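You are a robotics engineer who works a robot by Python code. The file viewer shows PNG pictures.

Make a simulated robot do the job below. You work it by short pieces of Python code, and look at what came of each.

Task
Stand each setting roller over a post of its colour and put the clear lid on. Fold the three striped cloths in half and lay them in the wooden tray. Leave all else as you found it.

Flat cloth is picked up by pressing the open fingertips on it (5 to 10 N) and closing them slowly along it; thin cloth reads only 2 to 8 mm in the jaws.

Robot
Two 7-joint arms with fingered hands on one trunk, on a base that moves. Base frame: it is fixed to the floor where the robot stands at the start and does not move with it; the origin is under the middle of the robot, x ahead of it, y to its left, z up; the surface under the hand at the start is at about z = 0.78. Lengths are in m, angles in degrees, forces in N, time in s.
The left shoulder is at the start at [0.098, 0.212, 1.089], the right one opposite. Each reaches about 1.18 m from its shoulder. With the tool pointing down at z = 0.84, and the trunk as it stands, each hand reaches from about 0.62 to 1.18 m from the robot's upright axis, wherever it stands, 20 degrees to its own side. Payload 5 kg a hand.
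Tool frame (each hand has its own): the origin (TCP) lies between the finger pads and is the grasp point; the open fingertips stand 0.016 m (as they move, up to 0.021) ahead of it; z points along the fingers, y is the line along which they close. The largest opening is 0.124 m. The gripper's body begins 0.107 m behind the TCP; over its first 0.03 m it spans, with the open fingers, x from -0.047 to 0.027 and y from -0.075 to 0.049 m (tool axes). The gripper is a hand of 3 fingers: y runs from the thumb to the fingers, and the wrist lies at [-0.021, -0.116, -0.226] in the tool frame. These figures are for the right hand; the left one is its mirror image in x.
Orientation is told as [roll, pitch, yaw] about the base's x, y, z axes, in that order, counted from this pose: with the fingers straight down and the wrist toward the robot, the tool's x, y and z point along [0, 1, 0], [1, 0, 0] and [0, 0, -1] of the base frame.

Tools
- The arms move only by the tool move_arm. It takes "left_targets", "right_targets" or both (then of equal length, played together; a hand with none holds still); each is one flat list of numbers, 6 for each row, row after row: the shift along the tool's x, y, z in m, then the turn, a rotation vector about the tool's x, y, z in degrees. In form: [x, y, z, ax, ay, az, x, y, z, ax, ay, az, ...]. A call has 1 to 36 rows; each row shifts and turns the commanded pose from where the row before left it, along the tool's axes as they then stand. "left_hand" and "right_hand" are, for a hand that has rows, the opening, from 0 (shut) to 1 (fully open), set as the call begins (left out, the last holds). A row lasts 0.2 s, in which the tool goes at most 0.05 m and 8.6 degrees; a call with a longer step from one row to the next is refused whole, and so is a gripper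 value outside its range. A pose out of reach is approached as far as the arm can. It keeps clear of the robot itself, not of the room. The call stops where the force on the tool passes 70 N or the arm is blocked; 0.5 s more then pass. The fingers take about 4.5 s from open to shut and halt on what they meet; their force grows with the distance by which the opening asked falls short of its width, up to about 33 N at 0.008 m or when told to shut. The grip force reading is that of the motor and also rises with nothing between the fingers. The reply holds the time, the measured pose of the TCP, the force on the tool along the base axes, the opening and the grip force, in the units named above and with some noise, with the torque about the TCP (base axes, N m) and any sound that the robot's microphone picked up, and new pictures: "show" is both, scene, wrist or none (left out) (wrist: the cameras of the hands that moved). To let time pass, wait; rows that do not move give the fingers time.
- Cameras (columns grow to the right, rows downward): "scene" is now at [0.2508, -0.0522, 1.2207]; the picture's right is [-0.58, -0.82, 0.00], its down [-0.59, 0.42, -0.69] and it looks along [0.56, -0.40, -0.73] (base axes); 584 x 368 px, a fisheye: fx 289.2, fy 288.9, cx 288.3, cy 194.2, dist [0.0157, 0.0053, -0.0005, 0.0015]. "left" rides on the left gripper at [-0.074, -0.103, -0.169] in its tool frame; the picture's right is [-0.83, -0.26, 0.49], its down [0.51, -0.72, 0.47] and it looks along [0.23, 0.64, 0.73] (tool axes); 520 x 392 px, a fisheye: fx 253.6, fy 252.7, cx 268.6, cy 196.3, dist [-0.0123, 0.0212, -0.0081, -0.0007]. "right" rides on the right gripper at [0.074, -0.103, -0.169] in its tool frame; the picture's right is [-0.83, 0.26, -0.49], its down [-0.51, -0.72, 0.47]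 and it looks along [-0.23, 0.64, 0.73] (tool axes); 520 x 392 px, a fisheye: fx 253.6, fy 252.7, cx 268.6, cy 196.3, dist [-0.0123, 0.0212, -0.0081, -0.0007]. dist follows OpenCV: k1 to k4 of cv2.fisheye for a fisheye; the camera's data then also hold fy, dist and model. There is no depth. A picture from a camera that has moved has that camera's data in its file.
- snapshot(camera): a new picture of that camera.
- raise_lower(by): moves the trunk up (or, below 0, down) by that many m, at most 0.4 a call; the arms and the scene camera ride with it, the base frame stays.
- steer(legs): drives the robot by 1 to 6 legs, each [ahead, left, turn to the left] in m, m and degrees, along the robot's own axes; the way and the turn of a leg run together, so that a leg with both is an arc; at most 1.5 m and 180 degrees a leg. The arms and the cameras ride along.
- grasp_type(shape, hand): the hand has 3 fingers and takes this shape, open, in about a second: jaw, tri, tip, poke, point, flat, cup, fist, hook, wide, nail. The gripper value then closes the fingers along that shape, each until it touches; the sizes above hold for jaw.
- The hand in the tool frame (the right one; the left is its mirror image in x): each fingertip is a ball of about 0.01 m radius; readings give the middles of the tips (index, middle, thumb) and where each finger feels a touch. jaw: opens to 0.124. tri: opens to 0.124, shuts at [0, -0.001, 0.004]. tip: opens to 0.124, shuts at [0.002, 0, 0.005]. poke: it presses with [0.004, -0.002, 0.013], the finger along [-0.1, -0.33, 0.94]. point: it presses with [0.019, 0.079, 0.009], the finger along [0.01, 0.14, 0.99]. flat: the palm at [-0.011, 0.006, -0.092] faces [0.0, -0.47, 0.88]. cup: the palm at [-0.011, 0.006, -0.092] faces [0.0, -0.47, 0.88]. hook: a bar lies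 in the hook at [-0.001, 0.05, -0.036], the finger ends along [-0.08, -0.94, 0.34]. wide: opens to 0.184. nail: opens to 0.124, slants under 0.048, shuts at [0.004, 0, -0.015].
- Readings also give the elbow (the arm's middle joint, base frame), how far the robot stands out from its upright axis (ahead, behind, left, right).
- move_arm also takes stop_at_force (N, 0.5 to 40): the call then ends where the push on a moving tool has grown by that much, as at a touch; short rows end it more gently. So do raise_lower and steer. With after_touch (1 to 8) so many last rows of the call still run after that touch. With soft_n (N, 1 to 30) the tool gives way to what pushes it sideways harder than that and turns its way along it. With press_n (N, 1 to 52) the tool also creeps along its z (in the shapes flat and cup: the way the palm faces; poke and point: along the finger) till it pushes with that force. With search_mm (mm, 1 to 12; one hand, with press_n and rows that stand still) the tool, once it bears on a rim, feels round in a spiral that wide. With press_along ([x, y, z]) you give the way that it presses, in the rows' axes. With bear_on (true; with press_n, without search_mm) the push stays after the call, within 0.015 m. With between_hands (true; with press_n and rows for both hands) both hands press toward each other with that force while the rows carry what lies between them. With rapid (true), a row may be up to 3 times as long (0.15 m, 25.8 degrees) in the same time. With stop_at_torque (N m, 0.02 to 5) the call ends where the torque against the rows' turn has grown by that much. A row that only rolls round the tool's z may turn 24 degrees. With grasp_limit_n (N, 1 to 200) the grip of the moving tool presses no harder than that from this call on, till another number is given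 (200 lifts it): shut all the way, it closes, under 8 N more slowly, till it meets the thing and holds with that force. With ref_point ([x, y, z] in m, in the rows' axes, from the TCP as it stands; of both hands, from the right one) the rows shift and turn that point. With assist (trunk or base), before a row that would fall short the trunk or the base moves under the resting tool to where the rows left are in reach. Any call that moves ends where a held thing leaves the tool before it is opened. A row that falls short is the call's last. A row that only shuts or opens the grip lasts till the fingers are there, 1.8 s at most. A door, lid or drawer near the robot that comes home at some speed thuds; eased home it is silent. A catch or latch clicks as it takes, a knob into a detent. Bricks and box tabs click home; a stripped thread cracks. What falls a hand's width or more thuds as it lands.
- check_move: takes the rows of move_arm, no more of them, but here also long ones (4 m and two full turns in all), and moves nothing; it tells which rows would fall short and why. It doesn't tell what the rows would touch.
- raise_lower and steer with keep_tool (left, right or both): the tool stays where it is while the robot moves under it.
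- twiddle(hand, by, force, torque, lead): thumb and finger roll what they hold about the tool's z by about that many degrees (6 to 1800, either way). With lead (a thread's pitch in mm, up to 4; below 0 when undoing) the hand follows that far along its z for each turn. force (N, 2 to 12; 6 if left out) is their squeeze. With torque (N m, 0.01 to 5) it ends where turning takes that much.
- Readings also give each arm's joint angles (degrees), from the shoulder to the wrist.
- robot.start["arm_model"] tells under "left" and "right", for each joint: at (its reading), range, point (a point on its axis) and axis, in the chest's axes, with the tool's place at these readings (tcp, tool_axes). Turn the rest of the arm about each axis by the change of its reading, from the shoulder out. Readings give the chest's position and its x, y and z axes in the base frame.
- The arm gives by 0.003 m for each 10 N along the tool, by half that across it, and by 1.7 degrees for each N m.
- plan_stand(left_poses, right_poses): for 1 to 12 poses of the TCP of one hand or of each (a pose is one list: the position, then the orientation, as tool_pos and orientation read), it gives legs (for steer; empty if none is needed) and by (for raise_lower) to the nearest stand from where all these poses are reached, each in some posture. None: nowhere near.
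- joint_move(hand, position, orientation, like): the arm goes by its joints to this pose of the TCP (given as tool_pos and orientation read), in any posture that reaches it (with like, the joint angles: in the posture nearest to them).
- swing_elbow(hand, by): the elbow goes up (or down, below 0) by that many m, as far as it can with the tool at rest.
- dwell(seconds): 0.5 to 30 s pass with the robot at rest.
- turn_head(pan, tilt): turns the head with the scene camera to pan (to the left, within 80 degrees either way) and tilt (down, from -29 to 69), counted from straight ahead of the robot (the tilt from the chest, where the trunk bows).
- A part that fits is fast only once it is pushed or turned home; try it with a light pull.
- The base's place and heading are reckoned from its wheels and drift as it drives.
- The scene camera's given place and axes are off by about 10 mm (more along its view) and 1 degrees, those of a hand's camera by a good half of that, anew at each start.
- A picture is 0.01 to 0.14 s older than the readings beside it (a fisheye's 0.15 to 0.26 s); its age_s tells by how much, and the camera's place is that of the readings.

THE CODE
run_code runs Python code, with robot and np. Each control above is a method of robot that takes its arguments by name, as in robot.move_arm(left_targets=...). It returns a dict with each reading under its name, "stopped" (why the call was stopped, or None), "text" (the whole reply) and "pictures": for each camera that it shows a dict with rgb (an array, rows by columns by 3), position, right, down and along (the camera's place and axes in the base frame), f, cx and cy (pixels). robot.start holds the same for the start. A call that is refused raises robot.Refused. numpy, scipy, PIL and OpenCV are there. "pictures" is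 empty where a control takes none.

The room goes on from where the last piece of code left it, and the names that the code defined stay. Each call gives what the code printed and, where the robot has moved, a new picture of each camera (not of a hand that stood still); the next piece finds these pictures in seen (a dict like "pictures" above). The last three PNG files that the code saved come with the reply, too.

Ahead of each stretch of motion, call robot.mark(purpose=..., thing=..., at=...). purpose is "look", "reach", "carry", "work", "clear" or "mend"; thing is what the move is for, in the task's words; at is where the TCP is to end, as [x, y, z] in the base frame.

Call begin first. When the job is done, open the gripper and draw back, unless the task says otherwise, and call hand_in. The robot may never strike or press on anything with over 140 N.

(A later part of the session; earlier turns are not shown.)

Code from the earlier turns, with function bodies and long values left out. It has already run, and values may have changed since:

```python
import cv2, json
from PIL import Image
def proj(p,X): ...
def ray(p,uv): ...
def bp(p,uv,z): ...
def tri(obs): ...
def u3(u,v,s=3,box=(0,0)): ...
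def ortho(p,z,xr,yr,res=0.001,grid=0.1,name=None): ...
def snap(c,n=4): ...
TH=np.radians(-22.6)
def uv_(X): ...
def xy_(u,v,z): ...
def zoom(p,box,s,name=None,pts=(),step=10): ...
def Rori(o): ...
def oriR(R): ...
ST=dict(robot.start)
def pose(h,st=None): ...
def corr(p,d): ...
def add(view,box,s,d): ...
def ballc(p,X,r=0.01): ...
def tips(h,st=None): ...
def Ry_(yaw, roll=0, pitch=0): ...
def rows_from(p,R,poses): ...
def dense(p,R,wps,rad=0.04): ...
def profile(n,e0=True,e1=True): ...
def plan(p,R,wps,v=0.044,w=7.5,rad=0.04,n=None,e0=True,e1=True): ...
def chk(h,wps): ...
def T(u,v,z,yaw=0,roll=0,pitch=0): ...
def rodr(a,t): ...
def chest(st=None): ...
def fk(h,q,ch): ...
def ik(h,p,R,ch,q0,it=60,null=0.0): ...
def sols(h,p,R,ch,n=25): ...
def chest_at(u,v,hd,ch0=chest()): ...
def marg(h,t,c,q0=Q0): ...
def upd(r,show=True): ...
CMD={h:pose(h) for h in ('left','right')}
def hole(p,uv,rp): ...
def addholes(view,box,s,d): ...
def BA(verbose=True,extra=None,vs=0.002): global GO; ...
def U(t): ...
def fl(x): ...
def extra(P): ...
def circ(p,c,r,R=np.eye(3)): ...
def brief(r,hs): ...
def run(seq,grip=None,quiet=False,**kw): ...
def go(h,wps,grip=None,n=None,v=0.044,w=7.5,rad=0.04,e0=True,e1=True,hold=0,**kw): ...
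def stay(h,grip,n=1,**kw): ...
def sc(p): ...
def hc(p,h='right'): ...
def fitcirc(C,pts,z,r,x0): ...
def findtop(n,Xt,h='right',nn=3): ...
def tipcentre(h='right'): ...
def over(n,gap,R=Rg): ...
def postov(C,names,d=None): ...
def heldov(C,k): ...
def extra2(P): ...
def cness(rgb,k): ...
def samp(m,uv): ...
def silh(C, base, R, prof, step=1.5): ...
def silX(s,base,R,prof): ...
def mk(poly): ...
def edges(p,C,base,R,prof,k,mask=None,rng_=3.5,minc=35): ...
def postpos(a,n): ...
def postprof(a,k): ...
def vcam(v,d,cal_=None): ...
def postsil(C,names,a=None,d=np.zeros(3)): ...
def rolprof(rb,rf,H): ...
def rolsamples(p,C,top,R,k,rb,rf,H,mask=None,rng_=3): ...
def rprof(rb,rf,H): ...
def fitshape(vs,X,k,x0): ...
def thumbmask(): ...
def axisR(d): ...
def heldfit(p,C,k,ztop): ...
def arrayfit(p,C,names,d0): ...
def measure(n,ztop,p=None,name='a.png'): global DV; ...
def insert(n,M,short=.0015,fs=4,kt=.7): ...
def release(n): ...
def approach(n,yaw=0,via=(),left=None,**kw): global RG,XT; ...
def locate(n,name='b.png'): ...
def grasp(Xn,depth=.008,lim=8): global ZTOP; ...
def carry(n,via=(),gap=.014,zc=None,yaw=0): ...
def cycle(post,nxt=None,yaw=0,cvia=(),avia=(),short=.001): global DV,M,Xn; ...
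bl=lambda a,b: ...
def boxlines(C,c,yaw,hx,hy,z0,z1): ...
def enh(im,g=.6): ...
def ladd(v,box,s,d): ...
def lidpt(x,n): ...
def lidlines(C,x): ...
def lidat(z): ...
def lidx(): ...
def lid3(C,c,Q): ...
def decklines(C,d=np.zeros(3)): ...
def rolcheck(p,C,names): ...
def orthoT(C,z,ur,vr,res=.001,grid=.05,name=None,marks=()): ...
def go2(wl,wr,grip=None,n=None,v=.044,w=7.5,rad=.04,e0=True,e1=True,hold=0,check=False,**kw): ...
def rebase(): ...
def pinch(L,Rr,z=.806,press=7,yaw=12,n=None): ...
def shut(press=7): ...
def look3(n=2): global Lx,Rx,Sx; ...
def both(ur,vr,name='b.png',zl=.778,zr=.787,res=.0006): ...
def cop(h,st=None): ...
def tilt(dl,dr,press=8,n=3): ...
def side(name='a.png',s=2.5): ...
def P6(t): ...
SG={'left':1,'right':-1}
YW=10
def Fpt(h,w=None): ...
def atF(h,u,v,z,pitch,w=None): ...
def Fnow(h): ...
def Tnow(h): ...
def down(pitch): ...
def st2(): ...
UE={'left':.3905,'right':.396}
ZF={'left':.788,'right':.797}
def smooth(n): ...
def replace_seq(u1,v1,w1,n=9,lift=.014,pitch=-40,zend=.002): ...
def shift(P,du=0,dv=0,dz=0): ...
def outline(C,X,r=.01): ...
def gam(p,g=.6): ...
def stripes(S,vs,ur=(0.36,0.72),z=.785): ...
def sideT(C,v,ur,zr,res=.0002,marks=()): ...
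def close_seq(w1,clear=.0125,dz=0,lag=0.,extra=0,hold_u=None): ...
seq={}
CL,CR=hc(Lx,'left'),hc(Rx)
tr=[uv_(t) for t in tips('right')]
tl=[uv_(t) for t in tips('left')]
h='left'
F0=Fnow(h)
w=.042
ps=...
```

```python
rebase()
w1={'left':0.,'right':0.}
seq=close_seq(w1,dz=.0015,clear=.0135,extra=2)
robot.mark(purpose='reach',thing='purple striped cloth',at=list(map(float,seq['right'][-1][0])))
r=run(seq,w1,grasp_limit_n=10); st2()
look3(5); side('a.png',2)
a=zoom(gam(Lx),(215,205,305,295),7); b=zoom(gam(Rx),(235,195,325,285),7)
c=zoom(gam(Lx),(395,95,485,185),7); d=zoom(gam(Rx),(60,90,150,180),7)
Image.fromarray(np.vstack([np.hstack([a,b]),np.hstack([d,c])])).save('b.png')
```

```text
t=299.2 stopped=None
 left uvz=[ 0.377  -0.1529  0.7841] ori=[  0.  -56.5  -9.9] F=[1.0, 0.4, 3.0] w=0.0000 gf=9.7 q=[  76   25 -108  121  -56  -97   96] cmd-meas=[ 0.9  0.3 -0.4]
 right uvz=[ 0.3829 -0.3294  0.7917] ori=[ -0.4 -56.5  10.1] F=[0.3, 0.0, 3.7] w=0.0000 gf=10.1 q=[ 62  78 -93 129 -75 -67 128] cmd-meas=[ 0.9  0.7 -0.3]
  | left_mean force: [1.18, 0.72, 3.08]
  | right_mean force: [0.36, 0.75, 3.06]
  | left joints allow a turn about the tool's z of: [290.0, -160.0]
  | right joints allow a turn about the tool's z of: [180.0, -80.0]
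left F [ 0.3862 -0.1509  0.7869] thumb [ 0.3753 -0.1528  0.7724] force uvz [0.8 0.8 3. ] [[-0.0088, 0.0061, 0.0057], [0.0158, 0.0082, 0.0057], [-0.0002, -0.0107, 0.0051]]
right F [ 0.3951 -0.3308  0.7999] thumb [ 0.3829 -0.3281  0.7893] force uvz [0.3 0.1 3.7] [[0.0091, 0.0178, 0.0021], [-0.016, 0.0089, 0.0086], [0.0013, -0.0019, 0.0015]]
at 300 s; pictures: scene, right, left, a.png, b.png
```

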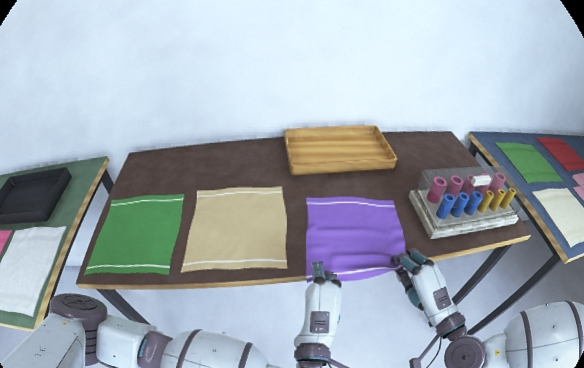

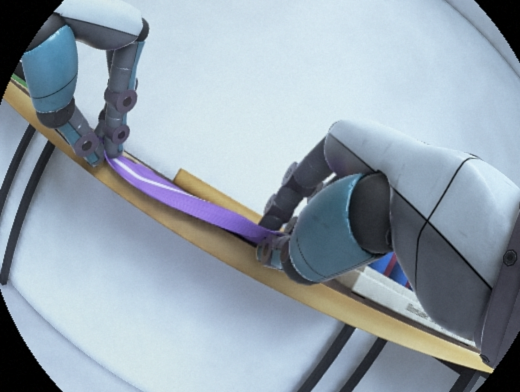

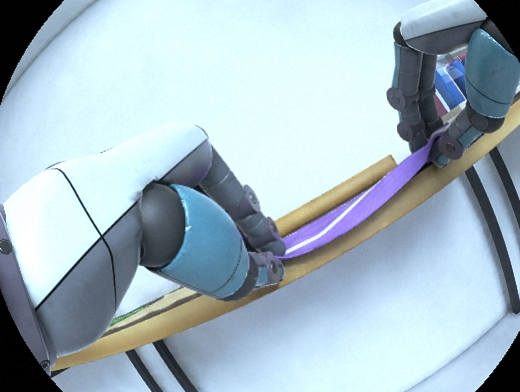

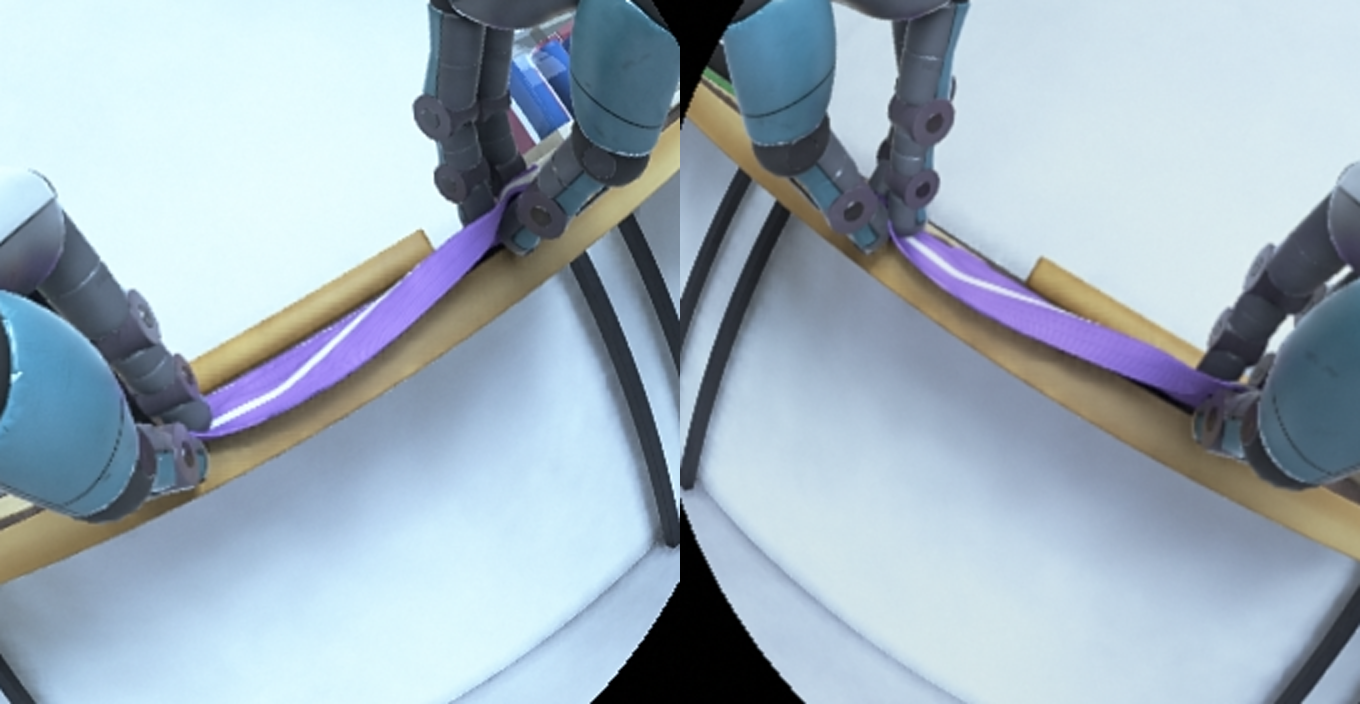

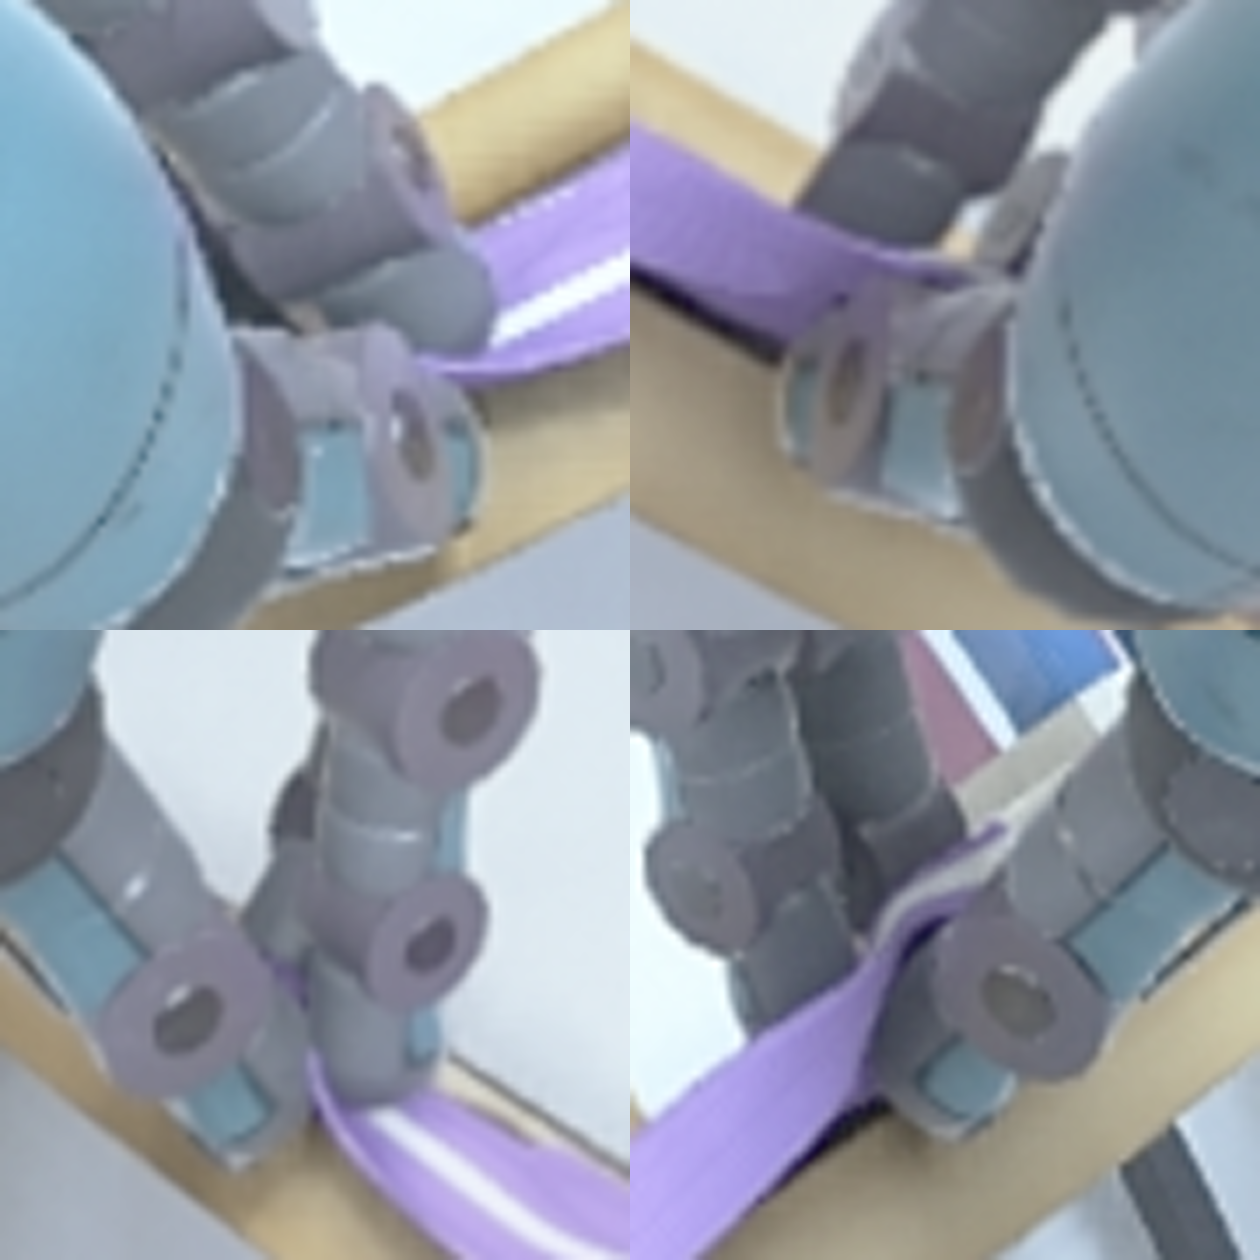

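```python
rebase()
for h in CMD: print(h,uv_(CMD[h][0]).round(4),ST[h+'_grip_width'],ST[h+'_gripper_force'])
def TT(h,u,v,z,pitch): return T(u,v,z,-SG[h]*YW,0,pitch)
wl=[TT('left',.377,-.153,.815,-55),TT('left',.415,-.153,.885,-45)]
wr=[TT('right',.383,-.3294,.822,-55),TT('right',.428,-.331,.884,-45)]
robot.mark(purpose='carry',thing='purple striped cloth',at=list(map(float,wr[-1][0])))
r=go2(wl,wr,v=.022,rad=.025); st2()
look3(4); side('a.png',2); Image.fromarray(zoom(Sx,(240,110,480,330),4)).save('s.png')
```

```text
left [ 0.377  -0.1529  0.7841] 0.0 9.7
right [ 0.3829 -0.3294  0.7917] 0.0 10.1
t=301.5 stopped=None
 left uvz=[ 0.415  -0.1531  0.8845] ori=[ -0.3 -45.1  -9.9] F=[0.6, 0.8, 0.7] w=0.0000 gf=9.9 q=[ 84  26 -96 132 -31 -97  85] cmd-meas=[0.  0.1 0.5]
 right uvz=[ 0.4283 -0.3304  0.8826] ori=[  0.2 -44.9  10. ] F=[0.3, 1.6, -1.0] w=0.0000 gf=9.7 q=[ 74  85 -85 139 -44 -51 113] cmd-meas=[-0.6 -0.5  1.4]
  | left joints allow a turn about the tool's z of: [140.0, -110.0]
  | right joints allow a turn about the tool's z of: [110.0, -270.0]
left F [ 0.4219 -0.1505  0.8844] thumb [ 0.4114 -0.1516  0.874 ] force uvz [0.2 1.  0.7] [[-0.0078, 0.0047, 0.0049], [0.0153, 0.0041, 0.0042], [0.0009, -0.0101, 0.0047]]
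right F [ 0.4408 -0.3319  0.8874] thumb [ 0.4276 -0.3287  0.8791] force uvz [-0.3  1.6 -1. ] [[0.0084, 0.0173, 0.0034], [-0.0158, 0.0065, 0.0067], [0.0017, -0.0028, 0.0022]]
at 301 s; pictures: scene, right, left, a.png, s.png
```

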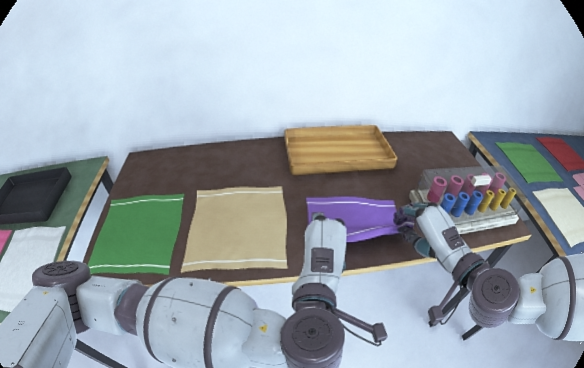

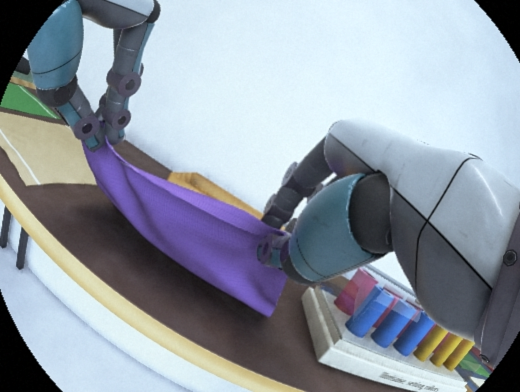

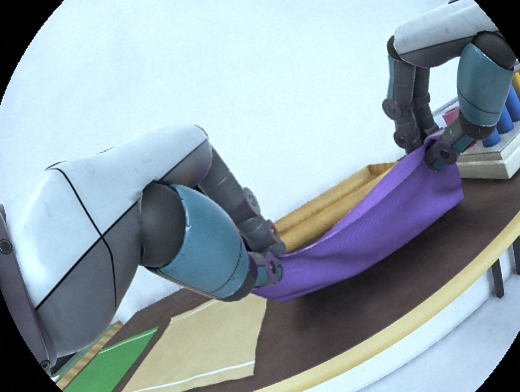

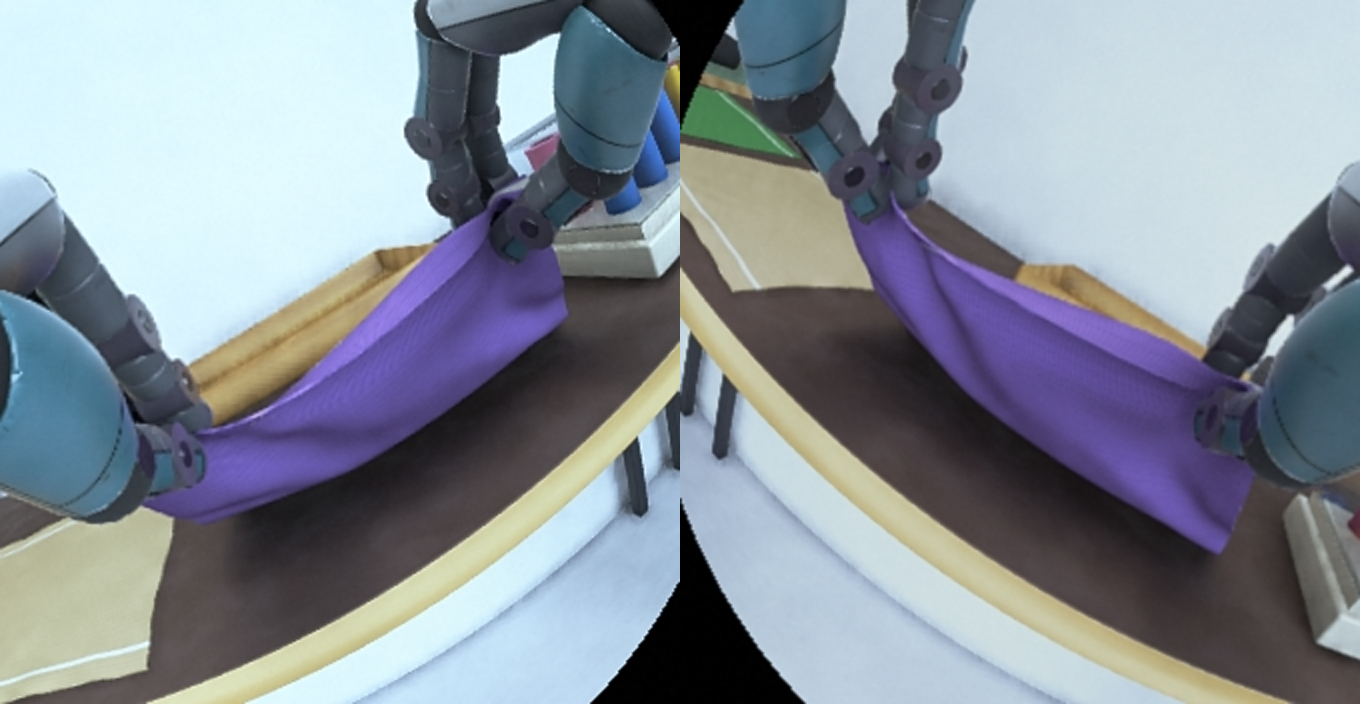

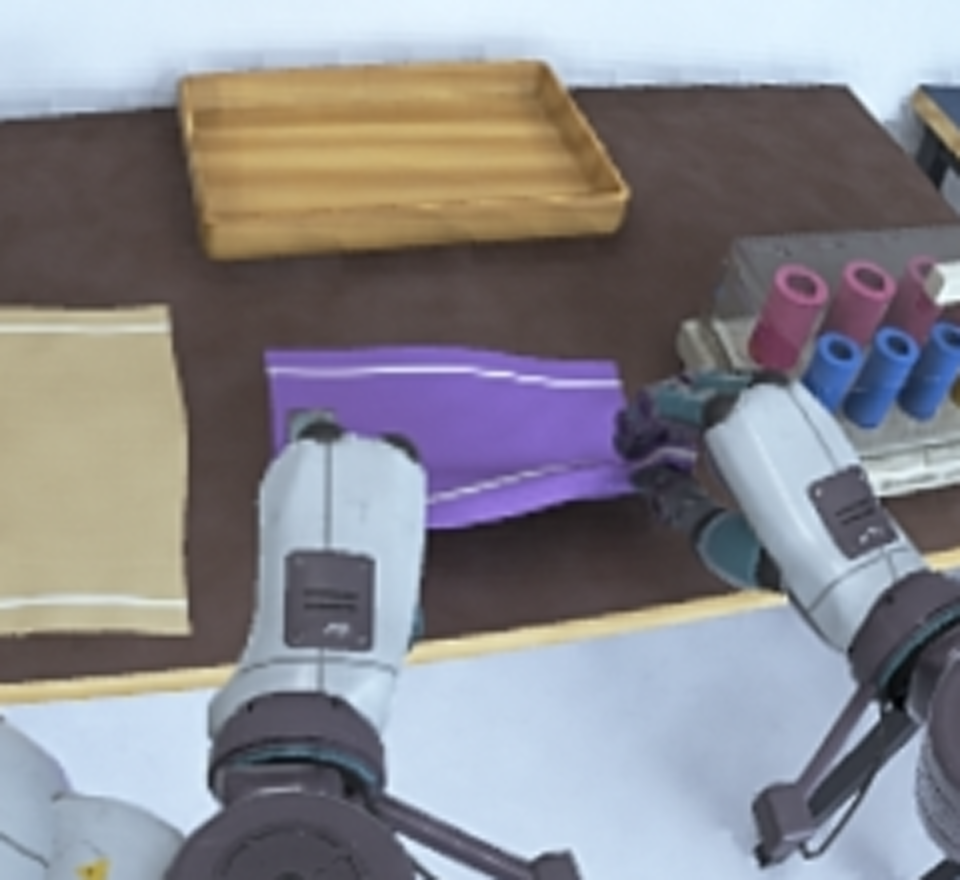

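```python
print(robot.start['arm_model']['right']['range'])
def pathinfo(W,n=14):
    for h in W:
        q=np.array(ST[h+'_joint angles'],float); out=[]
        for P in plan(*CMD[h],W[h],n=n,e0=False,e1=False):
            q,e,mg,el=ik(h,*P,chest(),q,it=20,null=0.1); wr_=P[0]+P[1]@np.array([SG[h]*.021,-.116,-.226])
            out.append((uv_(P[0]).round(3).tolist(),round(mg),round(e*1000),uv_(wr_).round(2).tolist(),uv_(el).round(2).tolist()))
        print(h); [print('  ',o) for o in out]
VL,VR=-.203,-.383
wl=[TT('left',.52,-.156,1.02,-40),TT('left',.63,-.17,1.10,-35),TT('left',.765,VL,1.105,-35)]
wr=[TT('right',.528,-.335,1.008,-40),TT('right',.636,-.35,1.088,-35),TT('right',.770,VR,1.093,-35)]
go2(wl,wr,v=.03,check=True)
wl2=wl+[TT('left',.775,VL,1.045,-35),TT('left',.895,VL,.925,-35),TT('left',.78,VL,.82,-12)]
wr2=wr+[TT('right',.78,VR,1.033,-35),TT('right',.90,VR,.913,-35),TT('right',.805,VR,.826,-12)]
go2(wl2,wr2,v=.044,check=True)
pathinfo({'left':wl2,'right':wr2})
```

```text
[[-66.0, 170.0], [-23.0, 147.0], [-147.0, 147.0], [2.0, 144.0], [-164.0, 164.0], [-115.0, 115.0], [-172.0, 172.0]]
every row is in reach
left fingertips at the last pose, as now bent (base frame): [[0.63, -0.493, 1.103], [0.641, -0.472, 1.103], [0.624, -0.478, 1.095]]
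right fingertips at the last pose, as now bent (base frame): [[0.583, -0.643, 1.098], [0.571, -0.666, 1.088], [0.566, -0.646, 1.088]]
every row is in reach
left fingertips at the last pose, as now bent (base frame): [[0.643, -0.498, 0.816], [0.655, -0.477, 0.816], [0.635, -0.482, 0.813]]
right fingertips at the last pose, as now bent (base frame): [[0.617, -0.656, 0.824], [0.602, -0.678, 0.817], [0.597, -0.658, 0.821]]
left
   ([0.45, -0.154, 0.93], 12, 0, [0.22, -0.09, 1.02], [0.28, 0.34, 0.93])
   ([0.486, -0.155, 0.976], 13, 0, [0.26, -0.09, 1.07], [0.29, 0.33, 0.94])
   ([0.523, -0.157, 1.019], 16, 0, [0.3, -0.1, 1.12], [0.3, 0.32, 0.96])
   ([0.568, -0.162, 1.055], 21, 0, [0.34, -0.1, 1.16], [0.32, 0.3, 0.98])
   ([0.615, -0.168, 1.087], 28, 0, [0.4, -0.11, 1.2], [0.34, 0.29, 1.01])
   ([0.669, -0.18, 1.101], 33, 0, [0.45, -0.12, 1.22], [0.36, 0.27, 1.04])
   ([0.725, -0.193, 1.104], 37, 0, [0.51, -0.13, 1.22], [0.37, 0.25, 1.05])
   ([0.769, -0.203, 1.079], 35, 0, [0.55, -0.14, 1.2], [0.37, 0.23, 1.05])
   ([0.792, -0.203, 1.028], 34, 0, [0.57, -0.14, 1.15], [0.36, 0.23, 1.03])
   ([0.833, -0.203, 0.987], 32, 0, [0.62, -0.14, 1.11], [0.36, 0.21, 1.02])
   ([0.873, -0.203, 0.946], 29, 0, [0.66, -0.14, 1.06], [0.36, 0.19, 1.02])
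   ([0.865, -0.203, 0.898], 28, 0, [0.66, -0.15, 1.04], [0.36, 0.18, 1.02])
   ([0.822, -0.203, 0.859], 29, 0, [0.64, -0.15, 1.03], [0.35, 0.19, 1.0])
   ([0.78, -0.203, 0.82], 30, 0, [0.63, -0.15, 1.02], [0.35, 0.19, 0.99])
right
   ([0.463, -0.332, 0.927], 5, 0, [0.23, -0.39, 1.01], [-0.02, -0.73, 1.16])
   ([0.497, -0.334, 0.97], 7, 0, [0.27, -0.4, 1.06], [-0.01, -0.73, 1.16])
   ([0.535, -0.336, 1.011], 10, 0, [0.31, -0.4, 1.11], [0.01, -0.72, 1.16])
   ([0.578, -0.342, 1.045], 15, 0, [0.35, -0.4, 1.15], [0.04, -0.72, 1.15])
   ([0.623, -0.348, 1.076], 22, 0, [0.4, -0.41, 1.19], [0.08, -0.71, 1.15])
   ([0.675, -0.359, 1.089], 30, 0, [0.46, -0.42, 1.21], [0.11, -0.69, 1.15])
   ([0.728, -0.373, 1.091], 39, 0, [0.51, -0.43, 1.21], [0.15, -0.67, 1.14])
   ([0.773, -0.383, 1.071], 47, 0, [0.56, -0.44, 1.19], [0.17, -0.66, 1.13])
   ([0.793, -0.383, 1.021], 51, 0, [0.58, -0.44, 1.14], [0.18, -0.64, 1.11])
   ([0.832, -0.383, 0.981], 59, 0, [0.61, -0.44, 1.1], [0.21, -0.62, 1.09])
   ([0.871, -0.383, 0.942], 69, 0, [0.65, -0.44, 1.06], [0.24, -0.59, 1.07])
   ([0.88, -0.383, 0.898], 68, 0, [0.67, -0.44, 1.03], [0.25, -0.58, 1.07])
   ([0.844, -0.383, 0.862], 70, 0, [0.66, -0.44, 1.03], [0.25, -0.59, 1.08])
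   ([0.805, -0.383, 0.826], 69, 0, [0.65, -0.43, 1.02], [0.24, -0.59, 1.08])
at 301 s; pictures: scene
```

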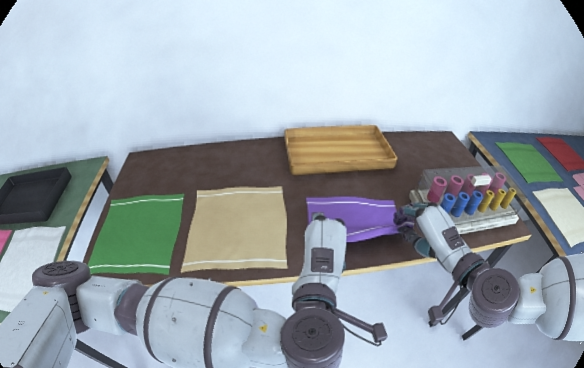

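```python
robot.mark(purpose='carry',thing='purple striped cloth',at=list(map(float,wr[-1][0])))
r=go2(wl,wr,v=.03,rad=.06); st2()
look3(3); Image.fromarray(np.hstack([zoom(Lx,(0,0,520,392),1.4),zoom(Rx,(0,0,520,392),1.4)])).save('a.png'); Image.fromarray(zoom(Sx,(220,20,480,240),4)).save('s.png')
```

```text
t=305.3 stopped=None
 left uvz=[ 0.7651 -0.2042  1.1044] ori=[ -0.2 -35.   -9.9] F=[0.5, 0.6, 0.6] w=0.0000 gf=9.9 q=[107  14 -71  90  14 -70  65] cmd-meas=[0.3 1.2 0.6]
 right uvz=[ 0.771  -0.3811  1.0906] ori=[  0.3 -34.8  10.2] F=[0.3, 0.9, -1.1] w=0.0000 gf=10.1 q=[111  62 -78  97  42 -33  48] cmd-meas=[-1.6 -1.4  2.4]
  | left joints allow a turn about the tool's z of: [210.0, -100.0]
  | right joints allow a turn about the tool's z of: [150.0, -10.0]
left F [ 0.7719 -0.2016  1.1032] thumb [ 0.7598 -0.2024  1.0948] force uvz [0.2 0.7 0.6] [[-0.0078, 0.0047, 0.0049], [0.0153, 0.0041, 0.0042], [0.0009, -0.0101, 0.0047]]
right F [ 0.7841 -0.3825  1.0932] thumb [ 0.7717 -0.3789  1.0888] force uvz [-0.1  0.9 -1.1] [[0.0084, 0.0173, 0.0034], [-0.0158, 0.0065, 0.0067], [0.002, -0.0001, 0.0021]]
at 306 s; pictures: scene, right, left, a.png, s.png
```

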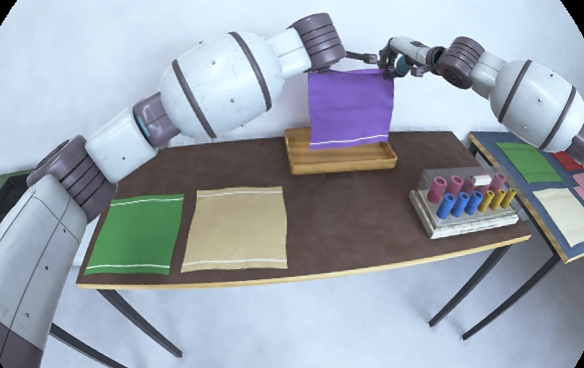

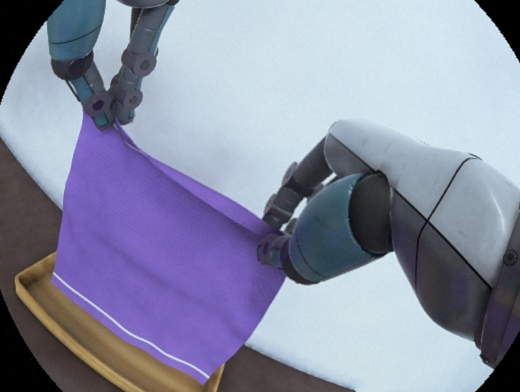

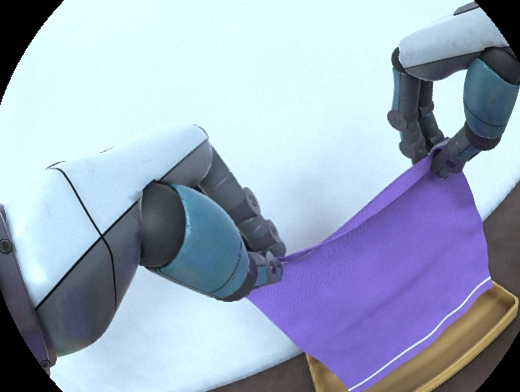

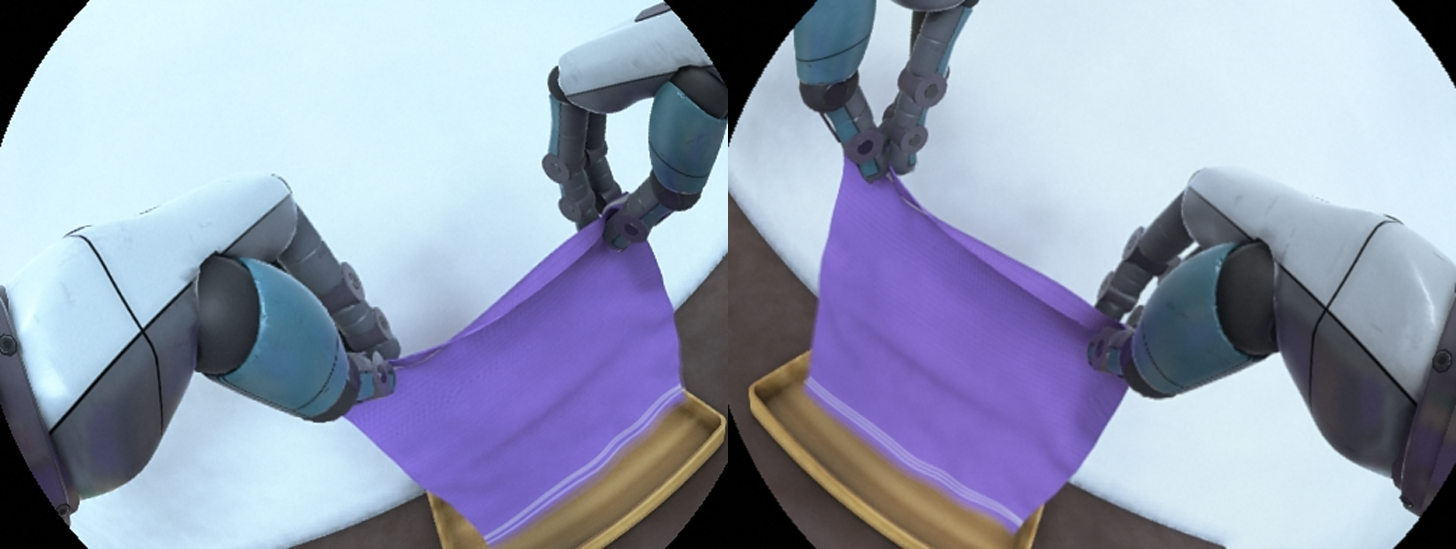

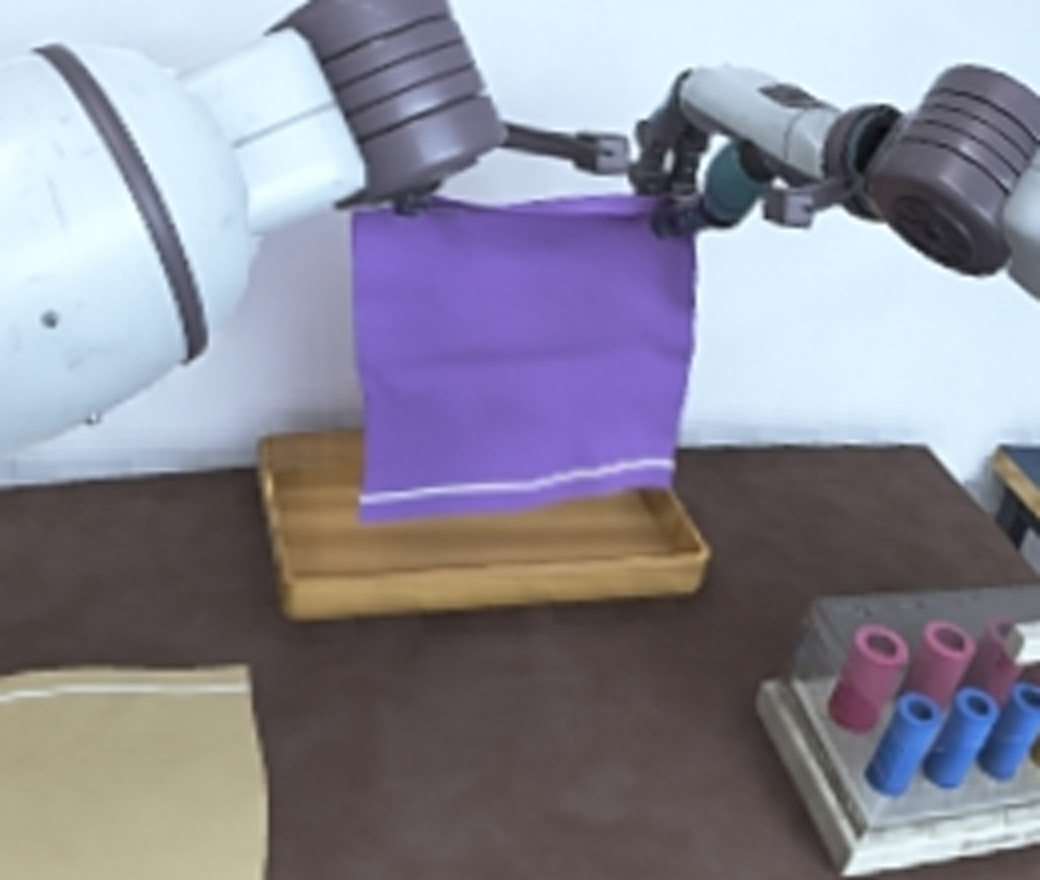

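```python
look3(4); CL,CR,CS=hc(Lx,'left'),hc(Rx),sc(Sx)
def frontT(C,u,vr,zr,res=.0006):
    vs=np.arange(vr[1],vr[0],-res); zs=np.arange(zr[1],zr[0],-res); Z,V=np.meshgrid(zs,vs,indexing='ij')
    X=np.stack([np.cos(TH)*u-np.sin(TH)*V,np.sin(TH)*u+np.cos(TH)*V,Z],-1)
    q=proj(C,X).astype(np.float32); im=cv2.remap(C['rgb'],q[...,0],q[...,1],cv2.INTER_CUBIC)
    for v in np.arange(np.ceil(vr[0]/.05)*.05,vr[1],.05):
        for z in np.arange(np.ceil(zr[0]/.05)*.05,zr[1],.05): cv2.drawMarker(im,(int((vr[1]-v)/res),int((zr[1]-z)/res)),(255,255,0),cv2.MARKER_CROSS,5,1)
        cv2.putText(im,'%.2f'%v,(int((vr[1]-v)/res)-14,12),0,0.4,(255,0,0),1)
    for z in np.arange(np.ceil(zr[0]/.05)*.05,zr[1],.05): cv2.putText(im,'%.2f'%z,(2,int((zr[1]-z)/res)+4),0,0.4,(255,0,0),1)
    return im
Image.fromarray(np.hstack([frontT(C,.782,(-.46,-.12),(.79,1.13),.0007) for C in (CL,CS,CR)])).save('a.png')
Image.fromarray(np.hstack([zoom(Lx,(320,250,520,392),3),zoom(Rx,(30,250,230,392),3)])).save('b.png')
Image.fromarray(zoom(Sx,(290,110,410,180),8)).save('s.png')
```

```text
at 307 s; pictures: a.png, b.png, s.png
```

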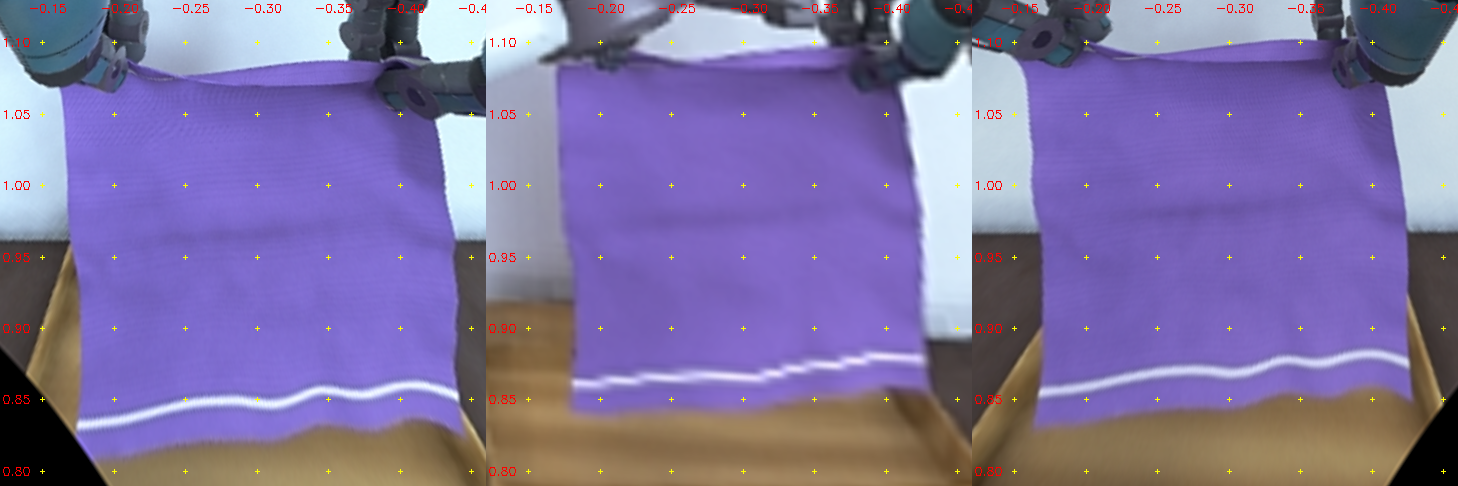

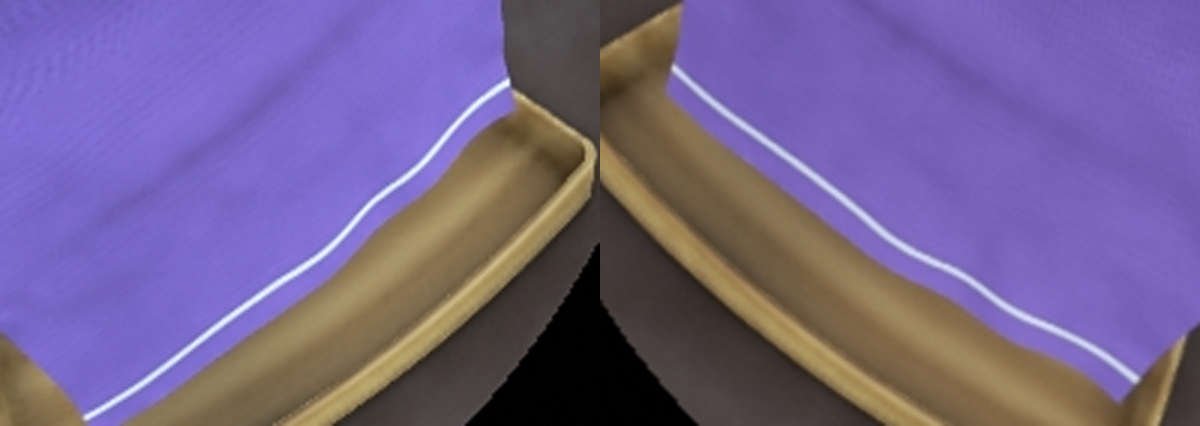

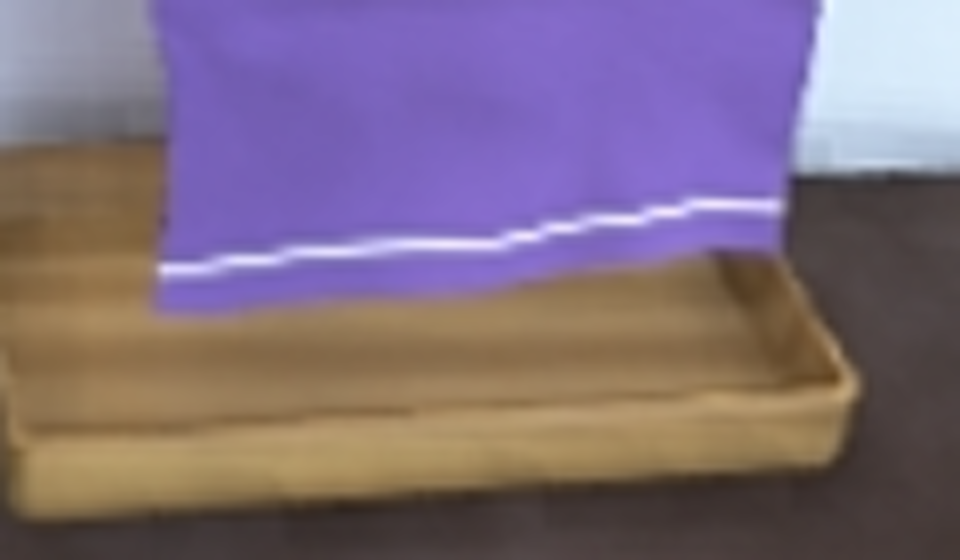

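```python
def zp(x,y,box,s,off=0): return np.array([(x-off+.5)/s-.5+box[0],(y+.5)/s-.5+box[1]])
bL,bR,bS=(320,250),(30,250),(290,110)
for nm,o in {'stripeL':[(CL,zp(85,418,bL,3)),(CR,zp(672,66,bR,3,600)),(CS,zp(160,269,bS,8))],
             'stripeR':[(CL,zp(510,81,bL,3)),(CR,zp(1137,381,bR,3,600)),(CS,zp(783,207,bS,8))],
             'cornerR':[(CL,zp(516,111,bL,3)),(CR,zp(1121,402,bR,3,600)),(CS,zp(783,253,bS,8))],
             'cornerL':[(CR,zp(666,97,bR,3,600)),(CS,zp(155,314,bS,8))]}.items():
    X,res=tri(o); print(nm,uv_(X).round(4),res)
    if len(o)==3: X,res=tri([o[0],o[2]]); print('   L+S',uv_(X).round(4)); X,res=tri([o[1],o[2]]); print('   R+S',uv_(X).round(4))
Image.fromarray(np.hstack([orthoT(CL,.819,(.70,.96),(-.48,-.10),res=.0006),orthoT(CR,.828,(.70,.96),(-.48,-.10),res=.0006)])).save('a.png')
```

```text
stripeL [ 0.7649 -0.1794  0.8737] [array([-3.5, -2.6]), array([-1.9,  3.1]), array([0.6, 0.1])]
   L+S [ 0.7599 -0.1797  0.8751]
   R+S [ 0.7704 -0.1775  0.872 ]
stripeR [ 0.7661 -0.4202  0.8893] [array([-2.8, -2.6]), array([-2.6,  3.5]), array([ 0.5, -0.1])]
   L+S [ 0.7551 -0.4138  0.8966]
   R+S [ 0.778  -0.4245  0.8812]
cornerR [ 0.7638 -0.4221  0.8692] [array([-2.3, -3.5]), array([-2.8,  3.8]), array([ 0., -0.])]
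   L+S [ 0.752  -0.4154  0.8773]
   R+S [ 0.7753 -0.4268  0.8616]
cornerL [ 0.7685 -0.1768  0.8518] [array([-0. ,  0.2]), array([-0.1, -0.1])]
at 307 s; pictures: a.png
```

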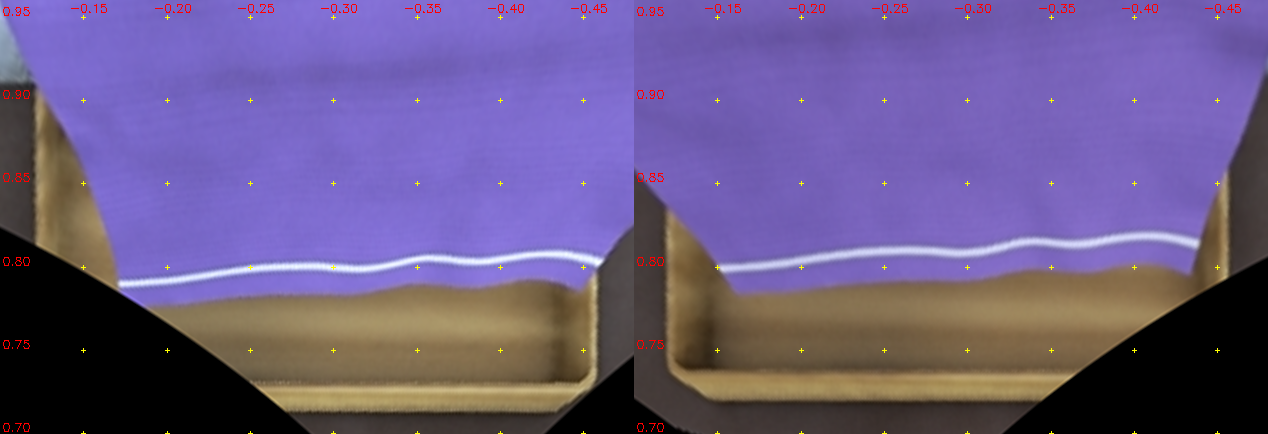

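```python
rebase()
VL,VR=-.205,-.382
zl,zr=1.040,1.014   # told TCP heights at which the free hem touches the tray floor
def lay(h,v,z0,du): return [TT(h,.764+du,v,z0+.012,-35),TT(h,.775+du,v,z0-.002,-35),TT(h,.798+du,v,z0-.018,-35),TT(h,.900+du,v,z0-.118,-33)]
wl=lay('left',VL,zl,-.003); wr=lay('right',VR,zr,.002)
robot.mark(purpose='work',thing='purple striped cloth',at=list(map(float,wr[-1][0])))
r=go2(wl,wr,v=.018,rad=.012); st2()
look3(3); CL,CR,CS=hc(Lx,'left'),hc(Rx),sc(Sx)
Image.fromarray(np.hstack([zoom(Lx,(160,60,520,392),2),zoom(Rx,(0,60,360,392),2)])).save('a.png'); Image.fromarray(zoom(Sx,(260,70,440,200),6)).save('s.png')
Image.fromarray(np.hstack([orthoT(CL,.787,(.70,.96),(-.48,-.10),res=.0006),orthoT(CR,.796,(.70,.96),(-.48,-.10),res=.0006)])).save('b.png')
```

```text
t=311.0 stopped=None
 left uvz=[ 0.8977 -0.2047  0.9222] ori=[  0.5 -33.  -10.4] F=[0.3, 0.3, 0.7] w=0.0000 gf=10.0 q=[101   5 -76  57   7 -44  67] cmd-meas=[-0.8  0.  -0.2]
 right uvz=[ 0.9026 -0.3826  0.896 ] ori=[ -0.3 -33.2  10.2] F=[0.1, 1.0, -0.8] w=0.0000 gf=10.4 q=[103  44 -83  66  36 -15  47] cmd-meas=[-0.3  0.8  0. ]
  | left joints allow a turn about the tool's z of: [30.0, -70.0]
  | right joints allow a turn about the tool's z of: [140.0, -10.0]
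left F [ 0.9044 -0.2021  0.9208] thumb [ 0.8921 -0.2027  0.9128] force uvz [0.2 0.4 0.7] [[-0.0078, 0.0047, 0.0049], [0.0153, 0.0041, 0.0042], [0.0009, -0.0101, 0.0047]]
right F [ 0.9157 -0.3841  0.8983] thumb [ 0.9033 -0.3805  0.8942] force uvz [-0.3  1.  -0.8] [[0.0084, 0.0173, 0.0034], [-0.0158, 0.0065, 0.0067], [0.002, -0.0001, 0.0021]]
at 311 s; pictures: scene, right, left, a.png, s.png, b.png
```

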